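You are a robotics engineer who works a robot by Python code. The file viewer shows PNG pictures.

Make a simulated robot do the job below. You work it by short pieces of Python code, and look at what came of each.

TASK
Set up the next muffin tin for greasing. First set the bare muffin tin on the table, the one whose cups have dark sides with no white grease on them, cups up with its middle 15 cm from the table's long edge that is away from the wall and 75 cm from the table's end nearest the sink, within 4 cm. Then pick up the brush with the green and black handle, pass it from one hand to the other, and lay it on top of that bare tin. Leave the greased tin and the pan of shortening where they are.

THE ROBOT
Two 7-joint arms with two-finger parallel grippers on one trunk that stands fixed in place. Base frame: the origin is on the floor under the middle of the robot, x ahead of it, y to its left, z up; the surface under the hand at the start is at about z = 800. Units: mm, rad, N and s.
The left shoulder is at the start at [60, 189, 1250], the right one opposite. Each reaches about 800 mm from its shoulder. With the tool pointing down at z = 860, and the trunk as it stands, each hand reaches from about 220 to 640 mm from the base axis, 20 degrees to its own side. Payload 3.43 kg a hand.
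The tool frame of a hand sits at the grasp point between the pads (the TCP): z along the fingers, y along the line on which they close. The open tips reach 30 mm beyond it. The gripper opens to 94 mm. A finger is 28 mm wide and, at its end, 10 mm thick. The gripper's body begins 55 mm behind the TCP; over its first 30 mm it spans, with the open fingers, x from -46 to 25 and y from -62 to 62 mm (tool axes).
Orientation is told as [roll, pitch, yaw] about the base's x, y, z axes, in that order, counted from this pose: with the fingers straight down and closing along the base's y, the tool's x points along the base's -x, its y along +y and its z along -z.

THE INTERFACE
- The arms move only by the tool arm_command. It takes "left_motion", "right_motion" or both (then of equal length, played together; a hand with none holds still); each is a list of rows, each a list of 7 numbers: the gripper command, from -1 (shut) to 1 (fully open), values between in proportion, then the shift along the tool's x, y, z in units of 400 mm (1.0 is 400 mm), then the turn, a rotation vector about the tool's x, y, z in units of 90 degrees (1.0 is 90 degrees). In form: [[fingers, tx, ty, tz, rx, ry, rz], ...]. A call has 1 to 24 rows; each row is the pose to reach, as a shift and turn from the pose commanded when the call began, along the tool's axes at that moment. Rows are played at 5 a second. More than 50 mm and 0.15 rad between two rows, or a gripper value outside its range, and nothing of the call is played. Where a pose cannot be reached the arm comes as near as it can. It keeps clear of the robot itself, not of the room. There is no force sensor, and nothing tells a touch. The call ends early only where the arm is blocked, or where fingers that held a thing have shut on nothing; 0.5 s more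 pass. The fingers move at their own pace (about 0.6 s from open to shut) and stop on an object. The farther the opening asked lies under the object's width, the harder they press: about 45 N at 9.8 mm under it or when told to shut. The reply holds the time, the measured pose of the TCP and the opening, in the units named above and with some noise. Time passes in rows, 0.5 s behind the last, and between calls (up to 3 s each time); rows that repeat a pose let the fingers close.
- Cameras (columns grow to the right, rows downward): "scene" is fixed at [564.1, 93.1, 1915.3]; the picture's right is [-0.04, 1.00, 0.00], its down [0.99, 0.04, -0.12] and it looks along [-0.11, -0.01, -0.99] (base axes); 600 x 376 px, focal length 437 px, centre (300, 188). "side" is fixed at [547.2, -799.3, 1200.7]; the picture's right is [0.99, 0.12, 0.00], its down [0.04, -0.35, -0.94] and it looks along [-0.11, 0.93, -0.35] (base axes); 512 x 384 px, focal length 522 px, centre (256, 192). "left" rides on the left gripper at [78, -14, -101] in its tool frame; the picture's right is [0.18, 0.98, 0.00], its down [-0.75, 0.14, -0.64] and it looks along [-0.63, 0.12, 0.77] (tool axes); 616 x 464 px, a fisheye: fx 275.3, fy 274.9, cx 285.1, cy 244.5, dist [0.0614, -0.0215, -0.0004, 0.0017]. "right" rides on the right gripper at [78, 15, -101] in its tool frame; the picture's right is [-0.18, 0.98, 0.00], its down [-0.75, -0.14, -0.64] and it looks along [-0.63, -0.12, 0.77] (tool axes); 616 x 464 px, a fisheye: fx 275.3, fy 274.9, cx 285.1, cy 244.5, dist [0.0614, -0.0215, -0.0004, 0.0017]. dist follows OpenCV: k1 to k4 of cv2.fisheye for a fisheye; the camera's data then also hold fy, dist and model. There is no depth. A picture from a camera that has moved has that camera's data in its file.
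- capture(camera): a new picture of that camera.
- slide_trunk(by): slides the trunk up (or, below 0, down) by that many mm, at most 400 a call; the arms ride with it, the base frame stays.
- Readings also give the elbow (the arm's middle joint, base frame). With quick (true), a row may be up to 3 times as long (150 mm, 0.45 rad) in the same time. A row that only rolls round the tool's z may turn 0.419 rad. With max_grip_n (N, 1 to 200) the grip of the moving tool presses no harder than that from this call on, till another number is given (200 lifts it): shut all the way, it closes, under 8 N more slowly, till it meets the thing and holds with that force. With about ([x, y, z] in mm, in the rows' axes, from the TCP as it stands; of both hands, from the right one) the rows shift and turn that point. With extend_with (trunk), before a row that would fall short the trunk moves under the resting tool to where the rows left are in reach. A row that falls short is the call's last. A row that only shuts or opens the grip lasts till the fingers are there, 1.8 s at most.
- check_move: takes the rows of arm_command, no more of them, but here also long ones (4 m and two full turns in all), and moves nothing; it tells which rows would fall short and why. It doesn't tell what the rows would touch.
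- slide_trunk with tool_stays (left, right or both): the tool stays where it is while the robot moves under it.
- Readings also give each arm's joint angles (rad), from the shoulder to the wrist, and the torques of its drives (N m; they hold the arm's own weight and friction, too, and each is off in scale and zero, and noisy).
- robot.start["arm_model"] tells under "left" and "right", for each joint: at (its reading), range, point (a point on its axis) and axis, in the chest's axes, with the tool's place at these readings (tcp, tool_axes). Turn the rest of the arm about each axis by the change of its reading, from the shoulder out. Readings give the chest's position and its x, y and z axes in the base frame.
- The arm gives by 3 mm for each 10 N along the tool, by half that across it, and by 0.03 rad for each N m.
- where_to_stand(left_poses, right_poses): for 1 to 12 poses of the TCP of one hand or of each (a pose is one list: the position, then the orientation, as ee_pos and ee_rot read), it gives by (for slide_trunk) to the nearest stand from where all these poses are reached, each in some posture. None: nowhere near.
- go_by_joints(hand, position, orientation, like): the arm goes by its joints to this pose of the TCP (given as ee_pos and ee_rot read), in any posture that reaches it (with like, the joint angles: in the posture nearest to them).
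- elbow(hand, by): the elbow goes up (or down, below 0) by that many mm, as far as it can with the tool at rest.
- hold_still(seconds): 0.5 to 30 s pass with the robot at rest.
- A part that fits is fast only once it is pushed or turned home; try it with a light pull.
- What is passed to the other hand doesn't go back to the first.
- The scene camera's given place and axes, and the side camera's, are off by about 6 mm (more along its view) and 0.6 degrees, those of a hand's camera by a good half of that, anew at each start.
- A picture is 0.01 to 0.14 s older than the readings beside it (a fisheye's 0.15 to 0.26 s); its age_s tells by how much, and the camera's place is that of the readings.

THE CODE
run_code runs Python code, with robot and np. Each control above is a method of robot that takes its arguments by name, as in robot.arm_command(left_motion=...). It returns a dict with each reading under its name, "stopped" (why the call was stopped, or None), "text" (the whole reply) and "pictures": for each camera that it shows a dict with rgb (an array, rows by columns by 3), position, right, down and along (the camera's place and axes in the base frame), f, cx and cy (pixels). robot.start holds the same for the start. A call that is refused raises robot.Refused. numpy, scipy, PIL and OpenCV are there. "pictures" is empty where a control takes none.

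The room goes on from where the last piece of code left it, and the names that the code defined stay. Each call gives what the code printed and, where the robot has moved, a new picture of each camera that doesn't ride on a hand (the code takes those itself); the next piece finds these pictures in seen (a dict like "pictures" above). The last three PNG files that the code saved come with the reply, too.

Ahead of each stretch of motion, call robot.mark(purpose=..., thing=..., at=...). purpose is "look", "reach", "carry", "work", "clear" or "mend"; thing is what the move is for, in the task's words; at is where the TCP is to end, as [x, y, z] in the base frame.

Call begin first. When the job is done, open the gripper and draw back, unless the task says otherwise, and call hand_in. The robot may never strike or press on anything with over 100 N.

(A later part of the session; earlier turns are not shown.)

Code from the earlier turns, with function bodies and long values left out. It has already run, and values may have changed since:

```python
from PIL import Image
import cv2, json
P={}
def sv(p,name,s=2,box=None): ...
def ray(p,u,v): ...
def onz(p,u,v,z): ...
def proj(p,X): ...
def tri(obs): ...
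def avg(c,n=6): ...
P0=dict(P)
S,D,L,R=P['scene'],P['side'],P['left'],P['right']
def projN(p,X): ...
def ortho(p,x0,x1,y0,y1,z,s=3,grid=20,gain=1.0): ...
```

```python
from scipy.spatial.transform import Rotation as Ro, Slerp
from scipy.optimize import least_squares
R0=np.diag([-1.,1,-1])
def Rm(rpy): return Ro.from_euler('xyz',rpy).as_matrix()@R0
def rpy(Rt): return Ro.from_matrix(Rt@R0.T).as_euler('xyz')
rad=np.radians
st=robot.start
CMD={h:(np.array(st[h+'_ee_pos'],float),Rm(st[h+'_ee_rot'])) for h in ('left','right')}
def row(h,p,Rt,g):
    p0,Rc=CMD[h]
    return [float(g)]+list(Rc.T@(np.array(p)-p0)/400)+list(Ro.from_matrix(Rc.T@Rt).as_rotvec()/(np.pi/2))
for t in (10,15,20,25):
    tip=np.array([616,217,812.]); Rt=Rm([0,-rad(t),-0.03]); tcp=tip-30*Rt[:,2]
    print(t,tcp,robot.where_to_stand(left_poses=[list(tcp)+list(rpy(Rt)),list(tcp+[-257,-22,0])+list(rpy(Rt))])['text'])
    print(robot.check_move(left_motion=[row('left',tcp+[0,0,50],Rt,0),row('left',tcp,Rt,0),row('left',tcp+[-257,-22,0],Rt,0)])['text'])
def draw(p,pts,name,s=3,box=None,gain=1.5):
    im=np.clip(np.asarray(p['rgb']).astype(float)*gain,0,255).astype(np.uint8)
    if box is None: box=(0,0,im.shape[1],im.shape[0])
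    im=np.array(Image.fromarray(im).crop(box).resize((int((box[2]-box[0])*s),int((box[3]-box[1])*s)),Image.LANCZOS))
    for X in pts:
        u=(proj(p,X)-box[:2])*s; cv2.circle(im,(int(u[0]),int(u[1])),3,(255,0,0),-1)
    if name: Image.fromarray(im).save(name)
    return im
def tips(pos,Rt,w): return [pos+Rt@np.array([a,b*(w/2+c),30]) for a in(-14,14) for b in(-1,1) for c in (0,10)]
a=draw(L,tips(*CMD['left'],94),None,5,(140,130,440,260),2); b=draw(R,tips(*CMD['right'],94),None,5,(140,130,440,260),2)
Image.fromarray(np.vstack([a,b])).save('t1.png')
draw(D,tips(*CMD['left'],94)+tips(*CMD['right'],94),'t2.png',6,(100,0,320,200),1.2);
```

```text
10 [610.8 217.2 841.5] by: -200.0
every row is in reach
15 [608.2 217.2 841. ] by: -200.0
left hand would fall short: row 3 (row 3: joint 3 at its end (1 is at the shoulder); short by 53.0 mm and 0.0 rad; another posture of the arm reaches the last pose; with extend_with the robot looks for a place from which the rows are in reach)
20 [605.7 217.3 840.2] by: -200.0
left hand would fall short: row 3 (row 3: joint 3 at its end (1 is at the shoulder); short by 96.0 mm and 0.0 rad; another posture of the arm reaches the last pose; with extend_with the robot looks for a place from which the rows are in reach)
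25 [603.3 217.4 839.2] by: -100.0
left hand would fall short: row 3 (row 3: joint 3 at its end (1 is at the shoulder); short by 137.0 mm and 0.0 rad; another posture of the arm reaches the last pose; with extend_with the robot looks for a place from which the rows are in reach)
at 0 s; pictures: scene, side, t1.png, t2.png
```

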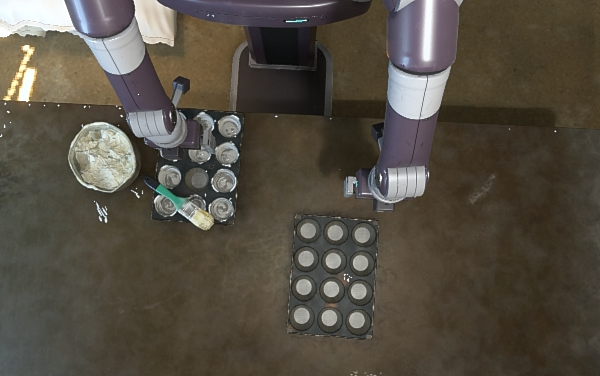

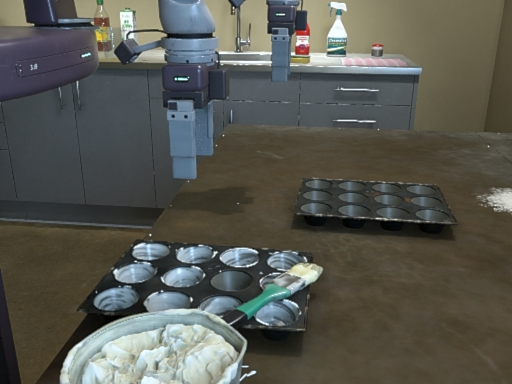

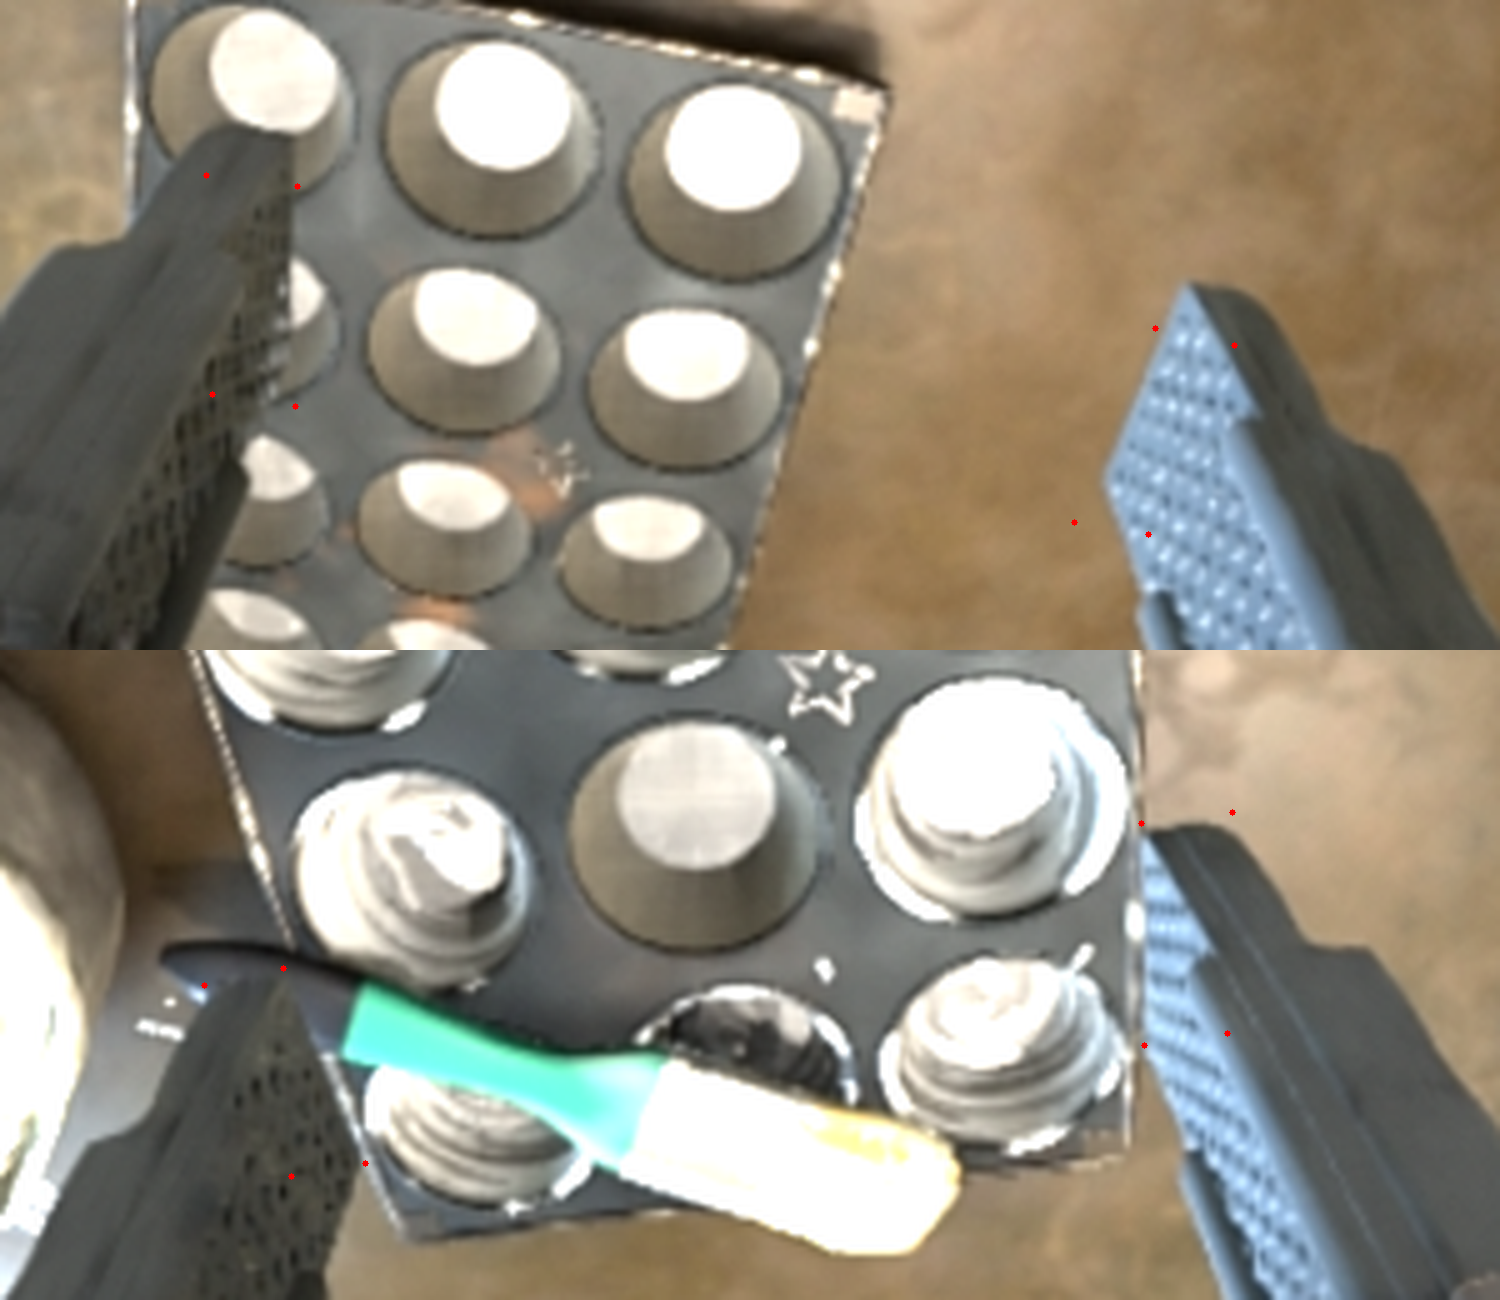

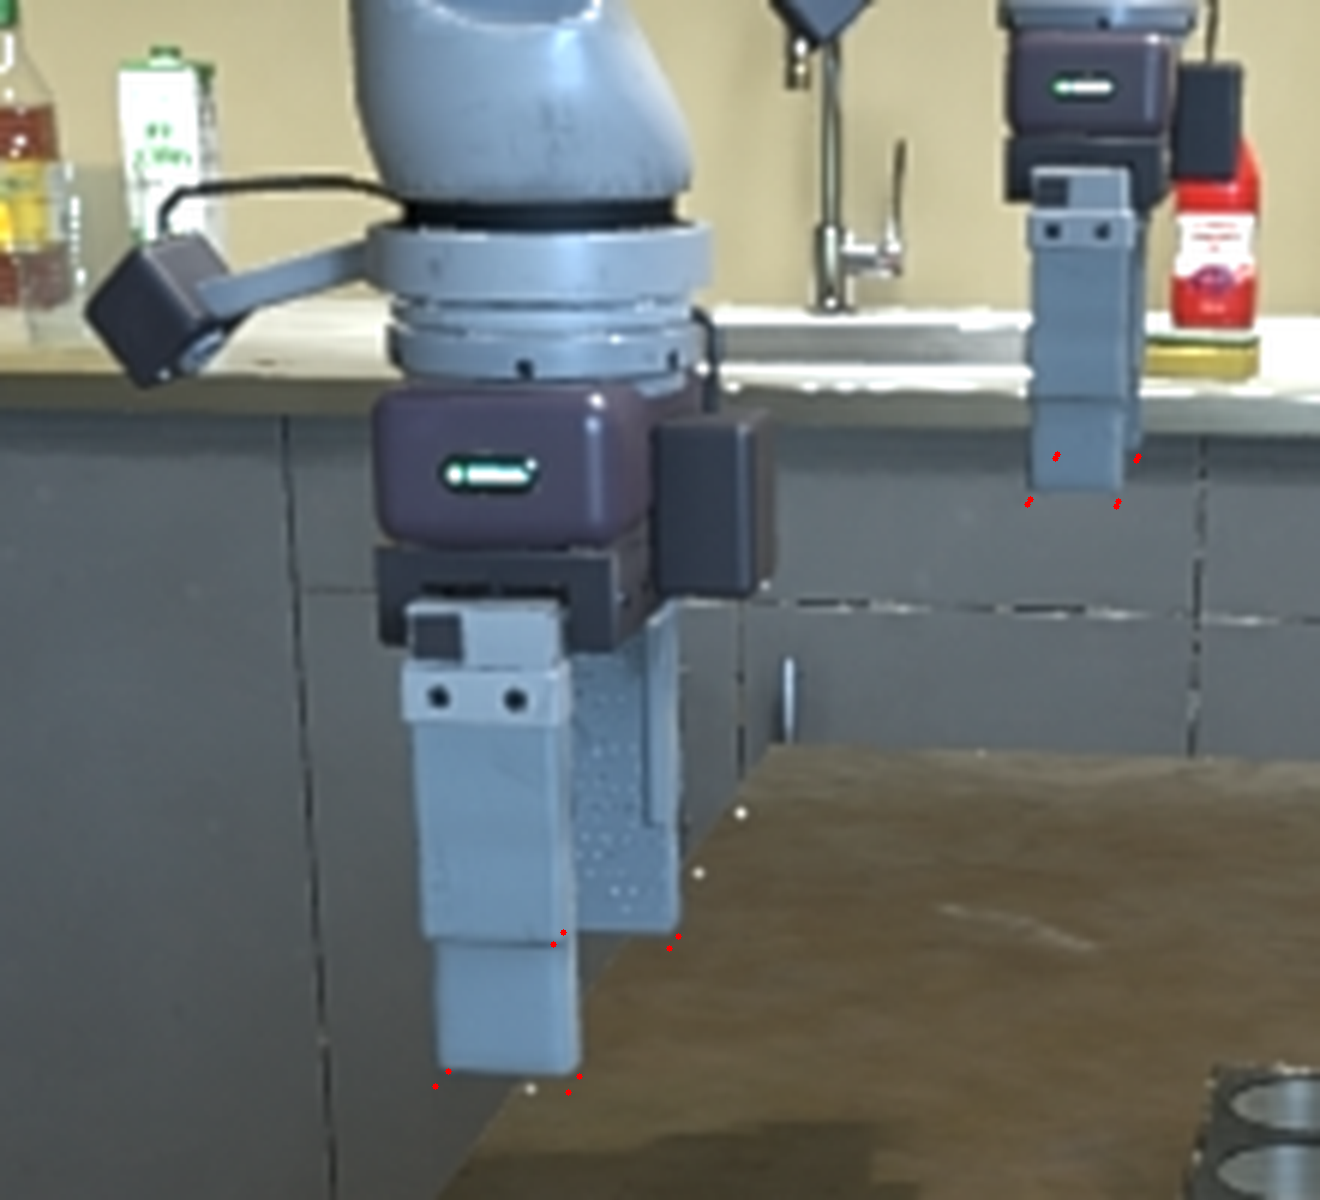

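```python
pts={
'nr':[('S',738/2.5,534/2.5),('D',270+150/6,150+385/6),('L',332/2,245/2),('R',936/2,394/2)],
'nl':[('S',948/2.5,550/2.5),('D',270+196/6,150+167/6),('L',636/2,295/2),('R',1125/2,381/2)],
'fr':[('S',716/2.5,833/2.5),('D',270+1127/6,150+443/6)],
'fl':[('S',931/2.5,849/2.5),('D',270+1008/6,150+208/6)],
'gfl':[('S',585/2.5,563/2.5),('D',937/3,758/3),('L',157/2,281/2),('R',731/2,463/2)],
'gfr':[('S',377/2.5,547/2.5),('D',205+905/9,245+765/9),('R',442/2,496/2)],
'gnl':[('S',611/2.5,282/2.5),('D',410/3,718/3)],
'gnr':[('D',232/3,932/3),('R',299/2,70/2)],
'gcup':[('S',492/2.5,445/2.5),('D',205+242/9,245+315/9),('R',140+697/5,130+(838-650)/5)],
'gdot':[('S',513.5/2.5,487/2.5),('D',205+505/9,245+252/9),('R',140+824/5,130+(968-650)/5),('L',74/2,197/2)],
'speck':[('S',849/2.5,424/2.5),('D',714/3,610/3),('L',522/2,74/2),('R',1059/2,215/2)],
'sa':[('S',1234/2.5,441/2.5),('D',774/3,455/3),('L',420+445/5,587/5)],
'sb':[('S',1178/2.5,502/2.5),('D',843/3,472/3),('L',420+248/5,715/5)],
'br1':[('D',205+280/9,245+573/9),('R',140+365/5,130+(992-650)/5),('S',399/2.5,460/2.5)],
'br2':[('D',205+370/9,245+615/9),('R',140+343/5,130+(1060-650)/5),('S',388/2.5,475/2.5)],
'brend':[('R',140+160/5,130+(958-650)/5),('S',357/2.5,441/2.5)],
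'fer':[('D',205+685/9,245+370/9),('R',140+643/5,130+(1120-650)/5),('S',457/2.5,510/2.5)],
}
def TP(h,v): return ST0[h][0]+ST0[h][1]@np.array(v,float)
ST0=dict(CMD)
known=[('L',140+295/5,130+133/5,TP('left',(14,-47,30))),('L',140+1188/5,130+283/5,TP('left',(14,47,30))),('L',140+1102/5,130+480/5,TP('left',(-14,47,30))),
('R',140+283/5,130+(975-650)/5,TP('right',(14,-47,30))),('R',140+1142/5,130+(828-650)/5,TP('right',(14,47,30))),('R',140+1146/5,130+(1045-650)/5,TP('right',(-14,47,30))),
('D',100+505/6,1074/6,TP('right',(0,-55,30))),('D',100+672/6,932/6,TP('right',(-14,47,30))),('D',100+1076/6,490/6,TP('left',(0,-55,30)))]
C0={'S':P0['scene'],'D':P0['side'],'L':P0['left'],'R':P0['right']}
def corr(p,d):
    # d: shift and turn in the camera's own axes
    A=np.stack([p['right'],p['down'],p['along']],1); q=dict(p)
    q['position']=p['position']+A@d[:3]; B=A@Ro.from_rotvec(d[3:]).as_matrix()
    q['right'],q['down'],q['along']=B.T; return q
names=list(pts); X0=np.array([tri([(C0[c],u,v) for c,u,v in pts[n]])[0] for n in names])
def res(x):
    d=dict(zip('SDLR',x[:24].reshape(4,6))); C={c:corr(C0[c],d[c]) for c in d}; X=x[26:].reshape(-1,3); r=[]
    for n,Xi in zip(names,X):
        for c,u,v in pts[n]: r+=list((proj(C[c],Xi)-[u,v])/0.6)
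        if n in('nr','nl','fr','fl','gfl','gfr','gnl','gnr','gcup'): r.append((Xi[2]-x[24])/0.7)
        if n in('speck','sa','sb'): r.append((Xi[2]-x[25])/0.3)
    for c,u,v,Xk in known: r+=list((proj(C[c],Xk)-[u,v])/1.0)
    for c in d:
        k=1 if c in'SD' else 0.6
        r+=list(d[c][:3]/(np.array([4,4,7])*k))+list(d[c][3:]/(rad(0.4)*k))
    r.append((x[25]-800)/4)
    return np.array(r)
sol=least_squares(res,np.r_[np.zeros(24),831,800,X0.ravel()],x_scale='jac',loss='soft_l1')
CAL=dict(zip(['scene','side','left','right'],sol.x[:24].reshape(4,6)))
for c in CAL: print(c,CAL[c][:3],np.degrees(CAL[c][3:]).round(2).tolist())
print('tin top, table',sol.x[24:26],'rms',np.sqrt(np.mean(sol.fun**2)))
for n,X in zip(names,sol.x[26:].reshape(-1,3)): print(n,X)
S,D,L,R=[corr(P0[c],CAL[c]) for c in ['scene','side','left','right']]
z=sol.x[25]
print('scene near edge',[onz(S,u/2.5,v/2.5,z) for u,v in [(0,252),(300,265),(700,283),(900,293),(1400,318),(1500,322)]])
print('side near edge',[onz(D,u/3,v/3,z) for u,v in [(686,373),(560,542),(460,675),(107,1150)]])
print('side end',[onz(D,u/3,v/3,z) for u,v in [(686,373),(900,379),(1240,390),(1530,399)]])
print('left end',[onz(L,420+u/5,v/5,z) for u,v in [(883,810),(815,932),(730,1065),(540,1330),(420,1470),(290,1610)]])
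Image.fromarray(np.hstack([ortho(p,480,820,50,310,sol.x[24],2,gain=1.6) for p in (S,L,D)])).save('o2.png')
```

```text
scene [0.6 2.3 7.9] [-0.35, 0.21, -0.29]
side [-3.4  3.6  5.4] [-0.02, 0.2, -0.17]
left [-1.   4.   5.4] [-0.11, -0.3, 0.08]
right [-0.2 -0.2 -0.8] [-0.05, 0.09, -0.2]
tin top, table [826.8 799. ] rms 0.6164481625146905
nr [511.9  84.1 826.6]
nl [517.8 290.6 826.8]
fr [797.8  77.  826.7]
fl [804.6 283.5 826.7]
gfl [546.5 -66.6 826.7]
gfr [ 541.3 -270.7  826.9]
gnl [262.3 -57.  827. ]
gnr [ 256.7 -263.8  826.6]
gcup [ 435.9 -165.2  826.8]
gdot [ 475.  -141.4  827.5]
speck [391.  192.4 799. ]
sa [388.1 586.1 799. ]
sb [455.  530.3 799. ]
br1 [ 455.3 -250.7  837. ]
br2 [ 470.5 -261.8  839.2]
brend [ 437.2 -301.1  831.1]
fer [ 504.7 -192.2  837.9]
scene near edge [array([ 254.5, -698. ,  799. ]), array([ 252.8, -385.5,  799. ]), array([251.2,  31. , 799. ]), array([251.4, 239.2, 799. ]), array([252.1, 759.3, 799. ]), array([251.1, 863.2, 799. ])]
side near edge [array([252.2, 897.6, 799. ]), array([251.6, 317.7, 799. ]), array([250.8,  64. , 799. ]), array([ 250.9, -364.8,  799. ])]
side end [array([252.2, 897.6, 799. ]), array([490.4, 900.6, 799. ]), array([855. , 898.4, 799. ]), array([1152.8,  898.3,  799. ])]
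left end [array([358.3, 909.5, 799. ]), array([425.3, 907.9, 799. ]), array([502.1, 904.5, 799. ]), array([671.9, 905.4, 799. ]), array([779.6, 903.8, 799. ]), array([907.9, 905.2, 799. ])]
at 0 s; pictures: o2.png
```

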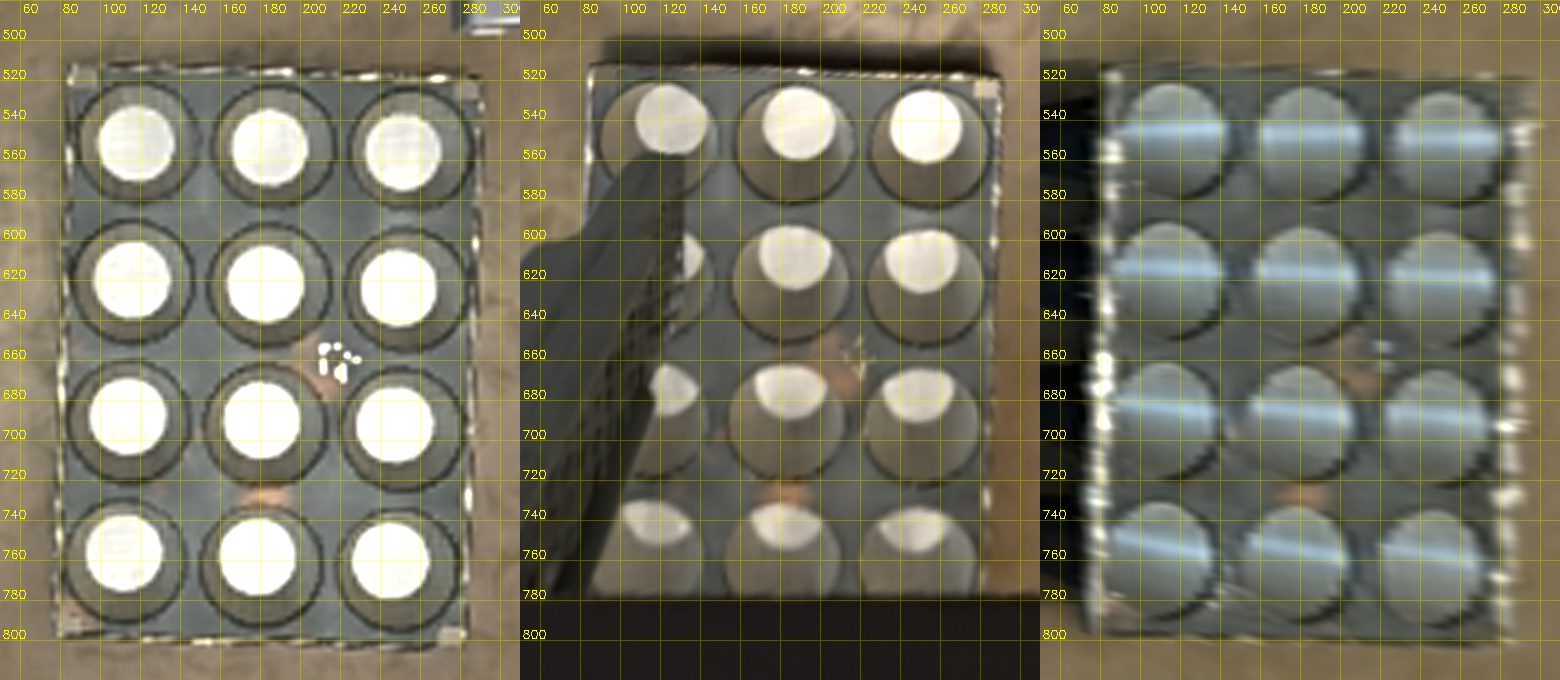

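```python
from scipy.special import comb
GW={'left':94.,'right':94.}
def g_of(w): return float(np.clip(w/47-1,-1,1))
def ease(t): return 0.5*t+0.5*(3*t*t-2*t**3)
def path(h,ctrl,Rend,n,w=None,rspan=(0,1),wspan=(0,1),e=None):
    p0,Rs=CMD[h]; C=np.array([p0]+[np.array(c,float) for c in ctrl]); m=len(C)-1
    sl=Slerp([0,1],Ro.from_matrix([Rs,Rend])); w0=GW[h]; w=w0 if w is None else w; out=[]
    e=e or (lambda t:0.25*t+0.75*(3*t*t-2*t**3))
    for i in range(1,n+1):
        t=e(i/n); p=sum(comb(m,k)*t**k*(1-t)**(m-k)*C[k] for k in range(m+1))
        f=lambda sp:float(np.clip((t-sp[0])/(sp[1]-sp[0]),0,1))
        out.append((p,sl(f(rspan)).as_matrix(),w0+(w-w0)*f(wspan)))
    return out
def rows(h,pl): return [row(h,p,Rt,g_of(w)) for p,Rt,w in pl]
def steps(h,pl):
    q=[CMD[h]]+[(a,b) for a,b,c in pl]
    return max(np.linalg.norm(q[i+1][0]-q[i][0]) for i in range(len(pl))),max(Ro.from_matrix(q[i][1].T@q[i+1][1]).magnitude() for i in range(len(pl)))
def chk(**pl):
    for h in pl: print(h,'max step',steps(h,pl[h]))
    t=robot.check_move(**{h+'_motion':rows(h,pl[h]) for h in pl})['text']; print(t); return t
def play(left=None,right=None,**kw):
    global LAST
    pl={h:v for h,v in(('left',left),('right',right)) if v}
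    r=robot.arm_command(**{h+'_motion':rows(h,pl[h]) for h in pl},**kw); LAST=r
    for h in pl:
        if r['stopped']: CMD[h]=(np.array(r[h+'_ee_pos'],float),Rm(r[h+'_ee_rot']))
        else: CMD[h]=(np.array(pl[h][-1][0]),pl[h][-1][1])
        GW[h]=pl[h][-1][2]
        print(h,'cmd',pl[h][-1][0],np.round(rpy(pl[h][-1][1]),3).tolist())
    print('stopped:',r['stopped']); print(r['text']); return r
def cam(c,n=3): return corr(avg(c,n),CAL[c])
RT=Rm([0,-rad(11),rad(-1.6)])
tipT=np.array([624.8,218,811.5]); GT=tipT-30*RT[:,2]
preT=GT+[-3,0,45]
RT2=Rm([0,-rad(11),0]); Zr=Ro.from_euler('z',rad(1.6)).as_matrix()
PT=np.array([401,152,0])+Zr@(GT-np.array([658,184,0]))
print(GT,PT)
pl=path('left',[[590,222,1010],preT],RT,11,w=54)
chk(left=pl+[(GT,RT,54),(GT+[-3,0,25],RT,54),((GT+PT)/2+[0,0,30],RT,54),(PT+[0,0,25],RT2,54),(PT,RT2,54),(PT+[0,0,60],RT2,54)])
AM=st['arm_model']
def fk(h,q,dz=0):
    m=AM[h]; Rr=np.eye(3); t=np.zeros(3); J=[]
    for i in range(7):
        a=np.array(m['axis'][i]); p=np.array(m['point'][i]); J.append(Rr@p+t)
        Ri=Ro.from_rotvec(a/np.linalg.norm(a)*(q[i]-m['at'][i])).as_matrix()
        t=t+Rr@(p-Ri@p); Rr=Rr@Ri
    c=np.array(st['chest position'])+[0,0,dz]; A=np.array(st['chest axes']).T
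    return c+A@(Rr@np.array(m['tcp'])+t),A@Rr@np.array(m['tool_axes']).T,[c+A@j for j in J]
def ik(h,p,Rt,q0,dz=0):
    lo,hi=np.array(AM[h]['range']).T
    def f(q):
        a,b,_=fk(h,q,dz); return np.r_[a-p,300*Ro.from_matrix(b.T@Rt).as_rotvec(),0.5*(q-q0)]
    s=least_squares(f,np.clip(q0,lo+1e-3,hi-1e-3),bounds=(lo,hi)); return s.x,np.linalg.norm(s.fun[:6])
q=np.array(st['left_joint angles'])
for p_,R_ in [(preT,RT),(GT,RT),(PT,RT2)]:
    q,e=ik('left',p_,R_,q); print(np.round(q,2).tolist(),round(e,1))
```

```text
[619.1 218.2 840.9] [361.1 185.1 840.9]
left max step (np.float64(130.1229697932944), 0.027925268031909273)
every row is in reach
[0.06, 1.33, 0.12, 0.98, 0.03, 0.52, -0.12] 0.0
[0.06, 1.5, 0.08, 0.84, 0.03, 0.53, -0.12] 0.0
[-0.01, 0.92, 0.63, 1.8, 0.01, -0.41, 0.01] 0.0
at 0 s; pictures: scene, side
```

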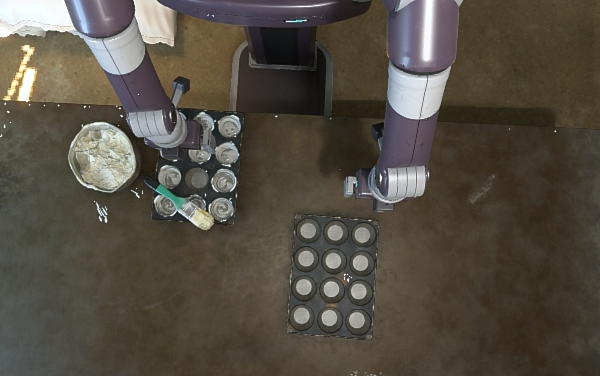

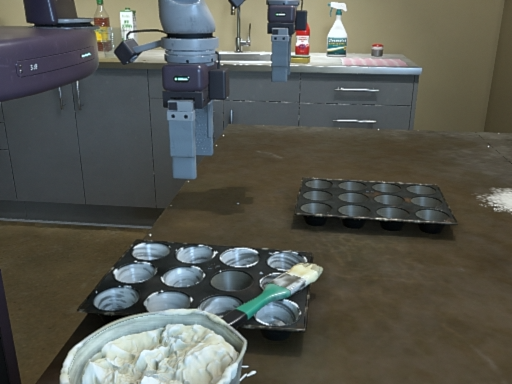

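```python
robot.mark(purpose='reach',thing='bare muffin tin',at=[float(v) for v in GT])
play(left=pl)
L1=cam('left'); D1=cam('side')
pos=np.array(LAST['left_ee_pos']); Rl=Rm(LAST['left_ee_rot'])
draw(L1,tips(pos,Rl,LAST['left_width']),'l1.png',2,None,1.6)
Image.fromarray(ortho(L1,500,740,70,310,827,3.5,gain=1.8)).save('o1.png')
draw(D1,tips(pos,Rl,LAST['left_width']),'d1.png',5,(270,100,490,260),1.3);
```

```text
left cmd [616.1 218.2 885.9] [0.0, -0.192, -0.028]
stopped: None
time_s: 3.3
left_ee_pos: [615.2, 219.3, 886.7]
left_ee_rot: [0.002, -0.191, -0.028]
left_width: 54.0
left_joint angles: [0.059, 1.295, 0.178, 0.967, 0.028, 0.511, -0.11]
left_joint torques: [2.12, -17.76, -9.01, -4.32, -0.13, 0.07, -0.19]
left_elbow: [373.2, 206.6, 1275.0]
right_ee_pos: [385.9, -149.3, 1018.9]
right_ee_rot: [-0.002, 0.002, -0.001]
right_width: 94.1
right_joint angles: [-0.122, 0.164, 0.881, 1.66, 0.0, 0.436, 0.124]
right_joint torques: [0.31, -10.75, -6.43, -2.34, 0.07, 0.05, 0.1]
right_elbow: [240.0, -166.1, 1457.9]
left joints allow a turn about the tool's z of: [2.793, -3.142]
trunk travel left (down, up): [-822.0, 168.0]
chest position: [3.0, -0.0, 1249.9]
chest axes: [[1.0, 0.0, -0.0022], [0.0, 1.0, -0.0002], [0.0022, 0.0002, 1.0]]
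at 3 s; pictures: scene, side, l1.png, o1.png, d1.png
```

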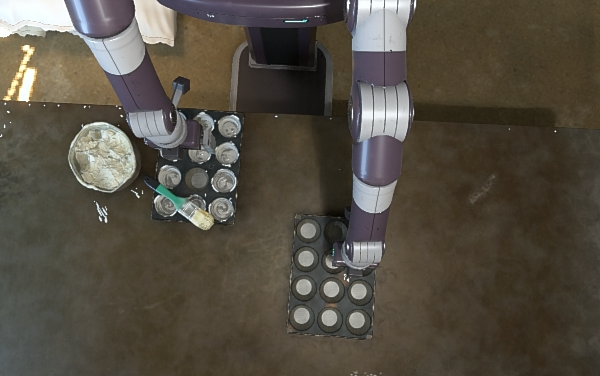

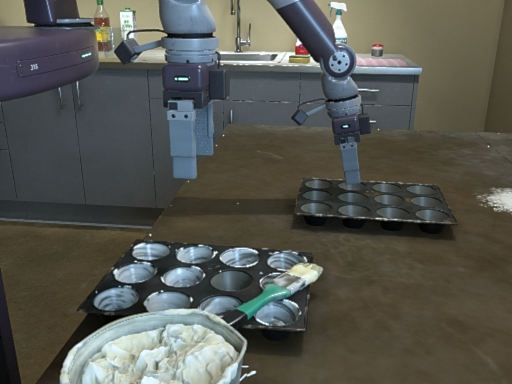

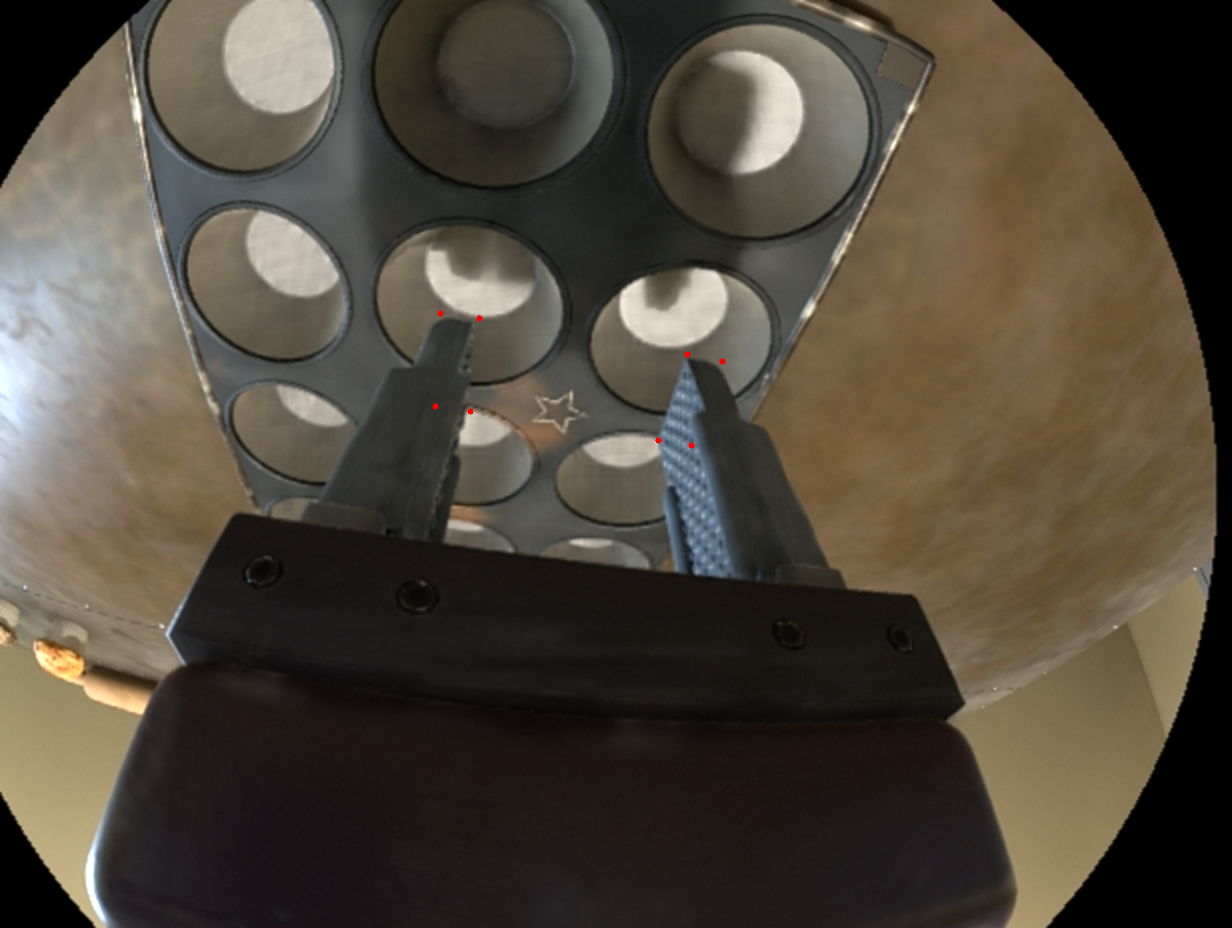

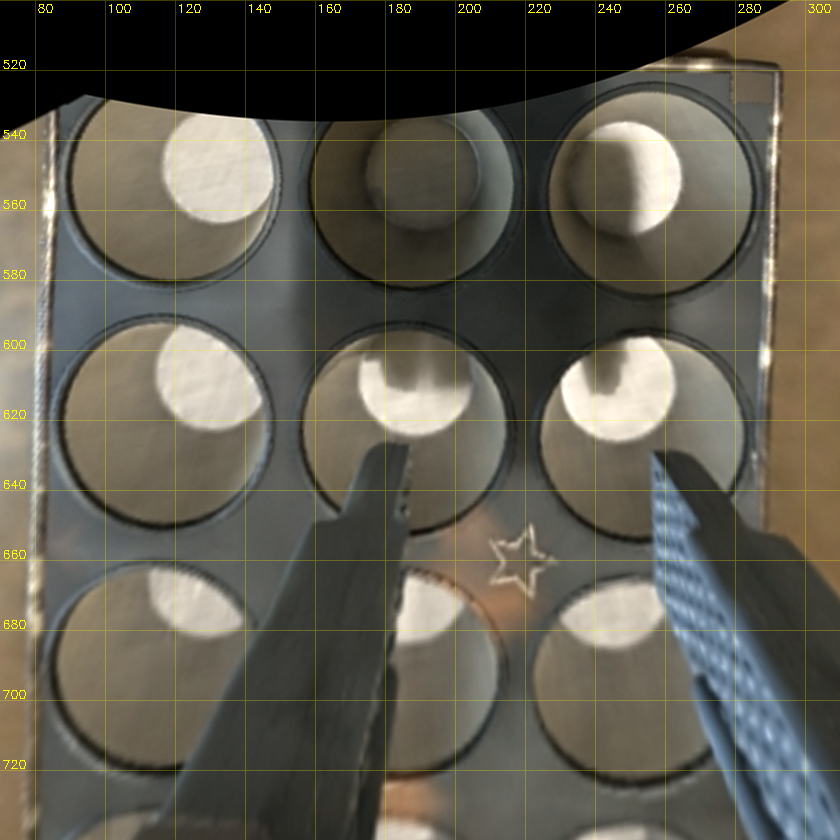

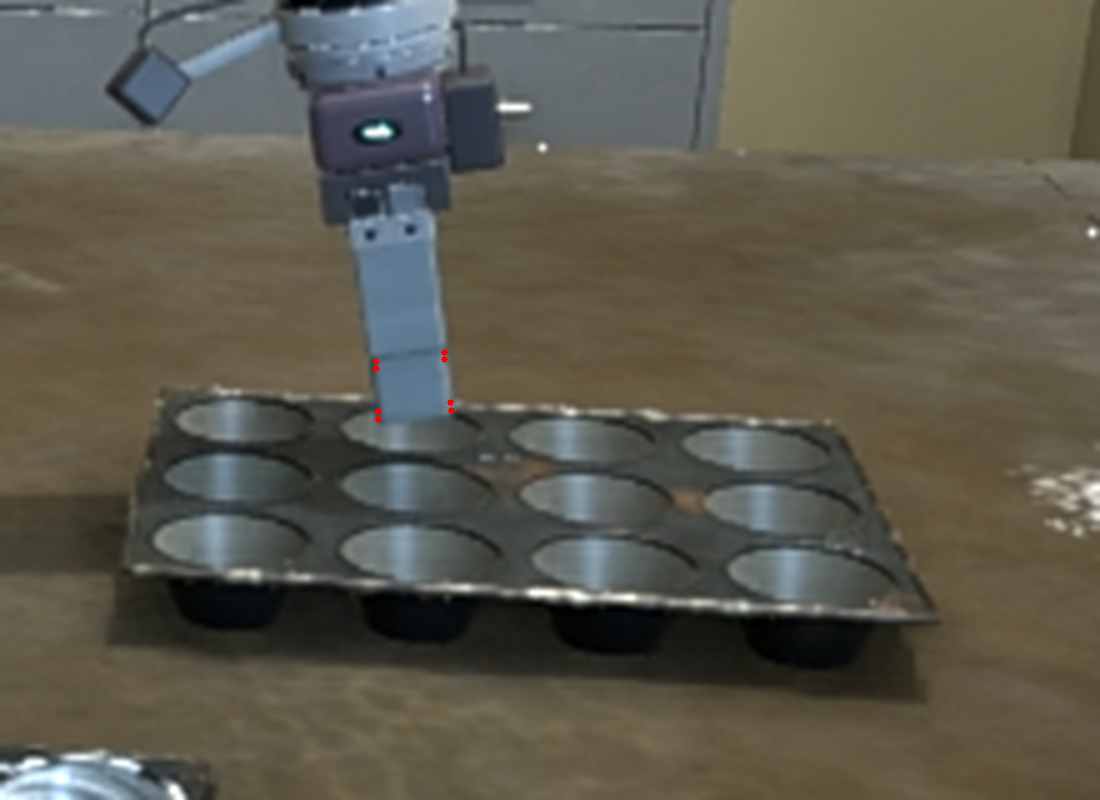

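```python
pl=path('left',[GT],RT,4)+[(GT,RT,0)]
play(left=pl)
L2=cam('left'); D2=cam('side')
draw(L2,[],'l1.png',2,None,1.6); draw(D2,[],'d1.png',5,(270,100,490,260),1.3);
```

```text
left cmd [619.1 218.2 840.9] [0.0, -0.192, -0.028]
stopped: None
time_s: 5.8
left_ee_pos: [619.6, 219.3, 847.1]
left_ee_rot: [-0.001, -0.202, -0.027]
left_width: 26.1
left_joint angles: [0.061, 1.445, 0.147, 0.84, 0.031, 0.51, -0.113]
left_joint torques: [1.93, -12.78, -5.76, -2.66, -0.17, 0.36, -0.09]
left_elbow: [373.7, 210.1, 1231.4]
right_ee_pos: [385.3, -149.7, 1019.0]
right_ee_rot: [-0.002, 0.002, -0.001]
right_width: 94.1
right_joint angles: [-0.122, 0.168, 0.881, 1.656, 0.0, 0.436, 0.122]
right_joint torques: [0.31, -10.94, -6.38, -2.31, 0.07, 0.08, 0.08]
right_elbow: [240.1, -167.2, 1454.0]
left joints allow a turn about the tool's z of: [2.793, -3.142]
trunk travel left (down, up): [-822.0, 168.0]
chest position: [1.0, -0.7, 1249.7]
chest axes: [[1.0, 0.0, -0.0009], [0.0, 1.0, 0.0001], [0.0009, -0.0001, 1.0]]
at 6 s; pictures: scene, side, l1.png, d1.png
```

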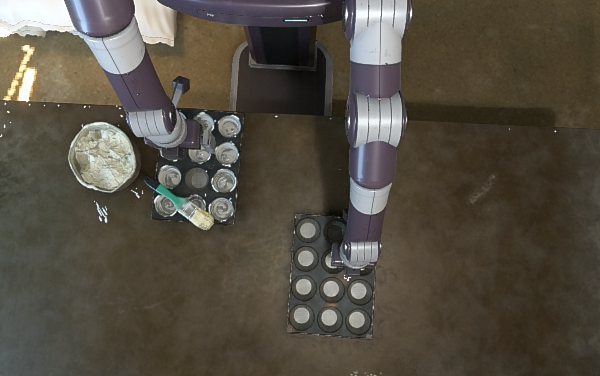

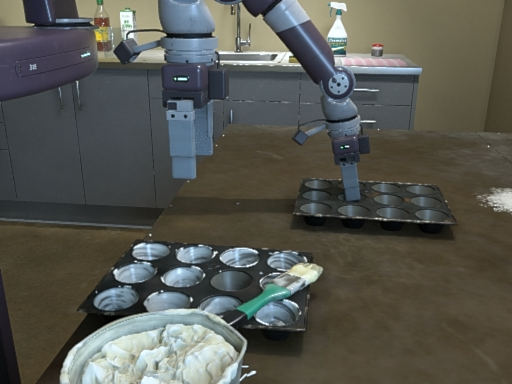

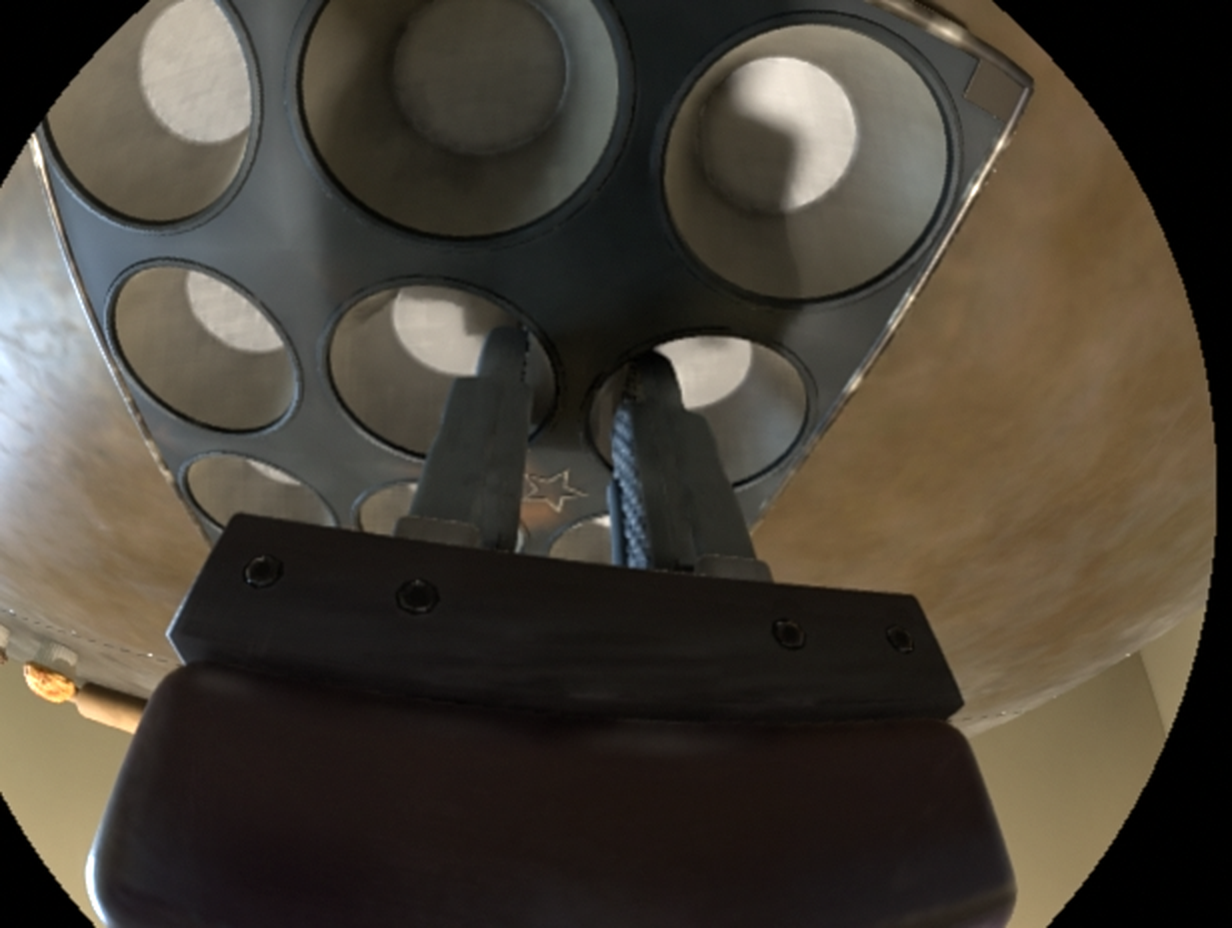

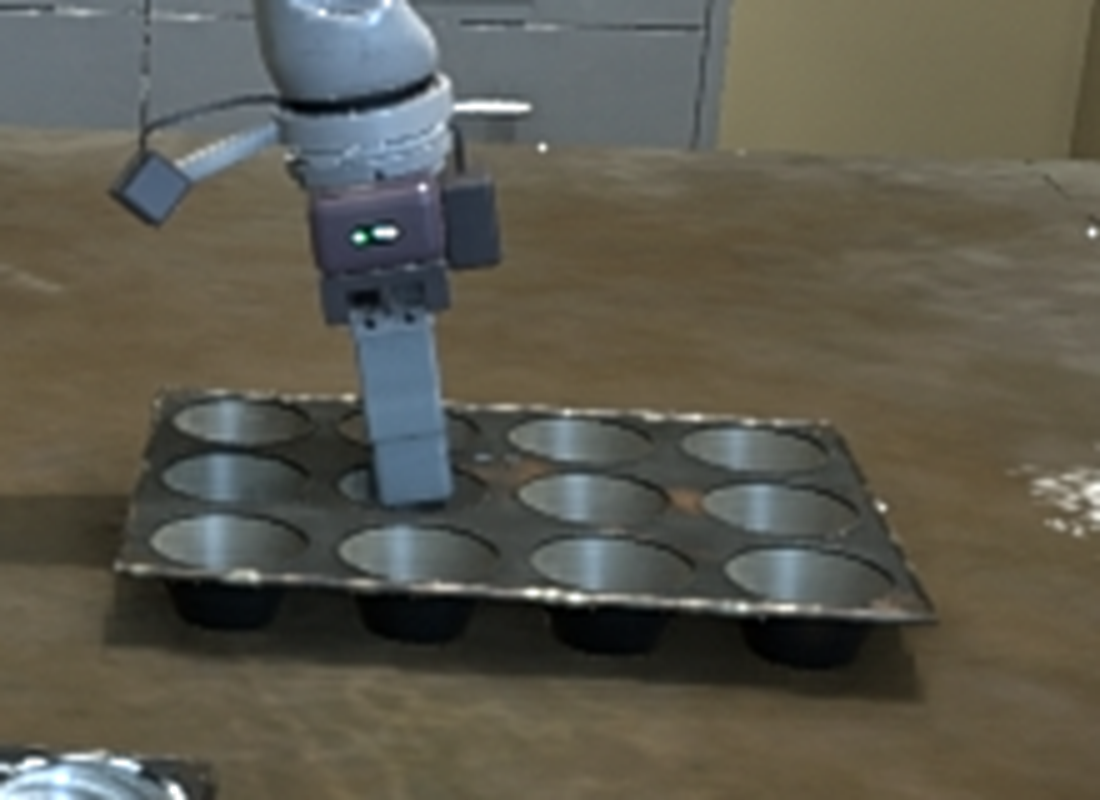

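```python
PT=np.array([401,152,0])+Zr@(np.array([619.6,219.3,846])-np.array([657,184,0]))
robot.mark(purpose='carry',thing='bare muffin tin',at=[float(v) for v in PT])
pl=path('left',[GT+[0,0,16],GT+[-4,0,28]],RT,4)
play(left=pl)
L3=cam('left'); D3=cam('side')
draw(L3,[],'l1.png',2,None,1.6); draw(D3,[],'d1.png',5,(270,100,490,260),1.3);
```

```text
left cmd [615.1 218.2 868.9] [-0.0, -0.192, -0.028]
stopped: stopped in row 4 (left hand): the held thing left the tool; the commanded pose is now the measured one
time_s: 6.9
left_ee_pos: [613.9, 217.7, 869.2]
left_ee_rot: [0.001, -0.2, -0.027]
left_width: 0.0
left_joint angles: [0.059, 1.332, 0.187, 0.941, 0.031, 0.483, -0.113]
left_joint torques: [1.8, -16.98, -8.9, -4.9, -0.14, 0.15, -0.11]
left_elbow: [372.0, 209.5, 1260.0]
right_ee_pos: [385.7, -149.4, 1019.1]
right_ee_rot: [-0.002, 0.002, -0.001]
right_width: 94.1
right_joint angles: [-0.122, 0.162, 0.881, 1.662, 0.0, 0.436, 0.124]
right_joint torques: [0.42, -10.45, -6.38, -2.53, 0.08, 0.01, 0.07]
right_elbow: [238.5, -168.3, 1457.8]
left joints allow a turn about the tool's z of: [2.793, -3.142]
trunk travel left (down, up): [-822.0, 168.0]
chest position: [2.5, 0.1, 1248.4]
chest axes: [[1.0, 0.0, -0.002], [0.0, 1.0, -0.0002], [0.002, 0.0002, 1.0]]
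stopped in row 4 (left hand): the held thing left the tool; the commanded pose is now the measured one
at 7 s; pictures: scene, side, l1.png, d1.png
```

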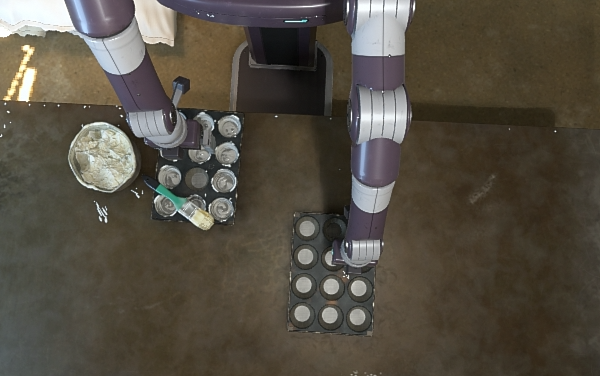

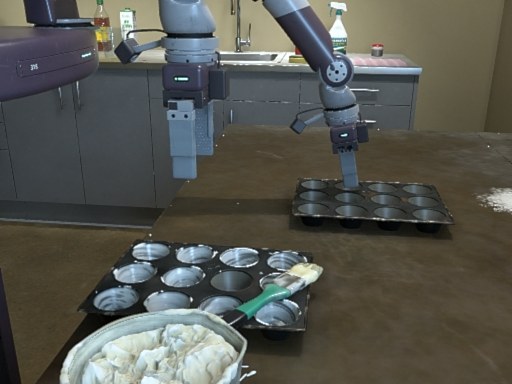

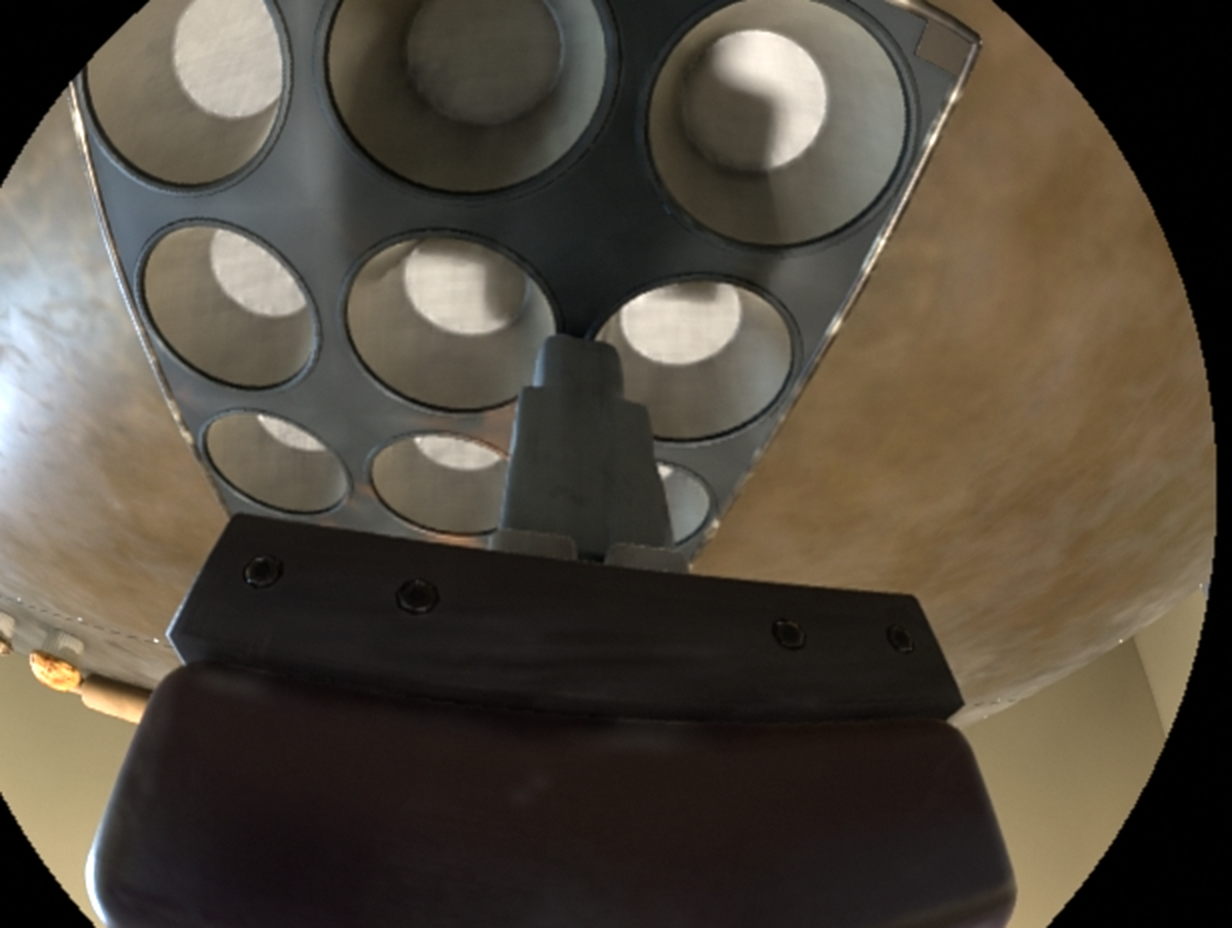

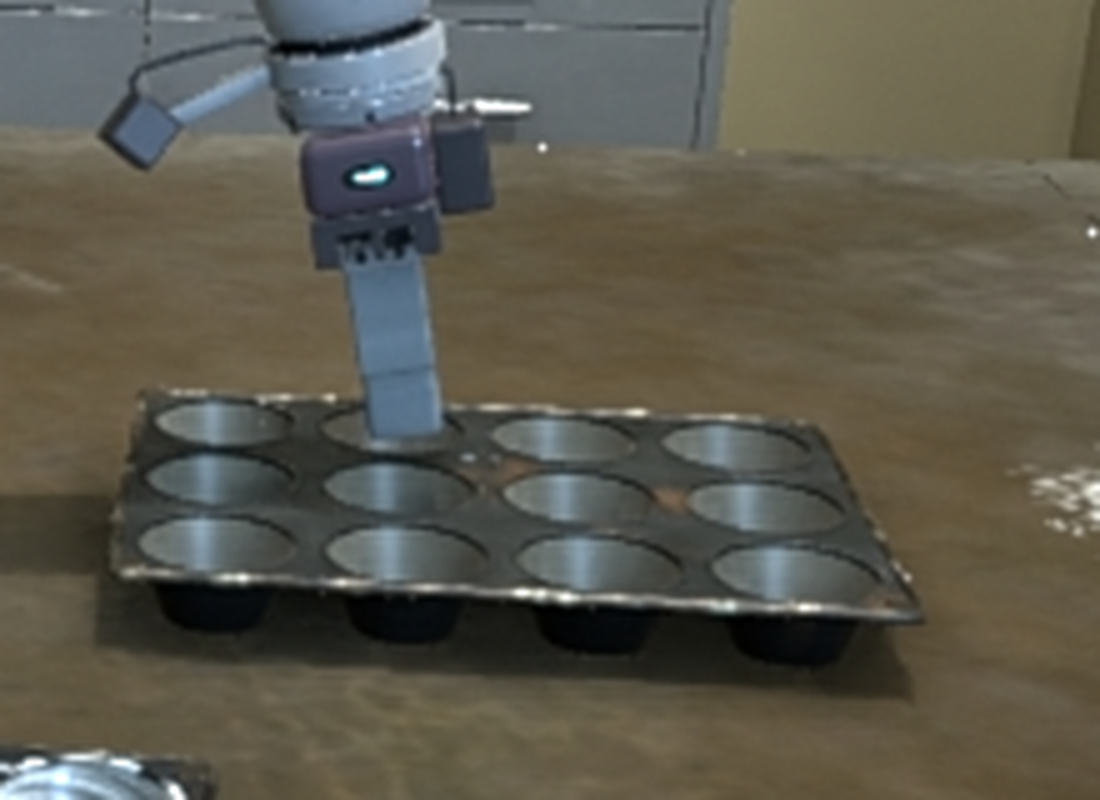

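```python
S3=cam('scene')
Image.fromarray(np.hstack([ortho(p,490,810,60,310,829,3,gain=1.8) for p in (S3,L3)])).save('o1.png')
print(tri([(L1,934/2,57/2),(L,636/2,295/2),(D,270+196/6,150+167/6)]))
print(tri([(L1,559/2,411/2),(L,140+557/5,130+466/5),(S,868/2.5,693/2.5)]))
```

```text
(array([518.4, 291.2, 826.8]), [1.0005973186442627, 1.2476801648227696, 0.6797409096049706])
(array([659.3, 218. , 826.1]), [1.1529710131779738, 1.3485282242434262, 0.30110779362171025])
at 7 s; pictures: o1.png
```

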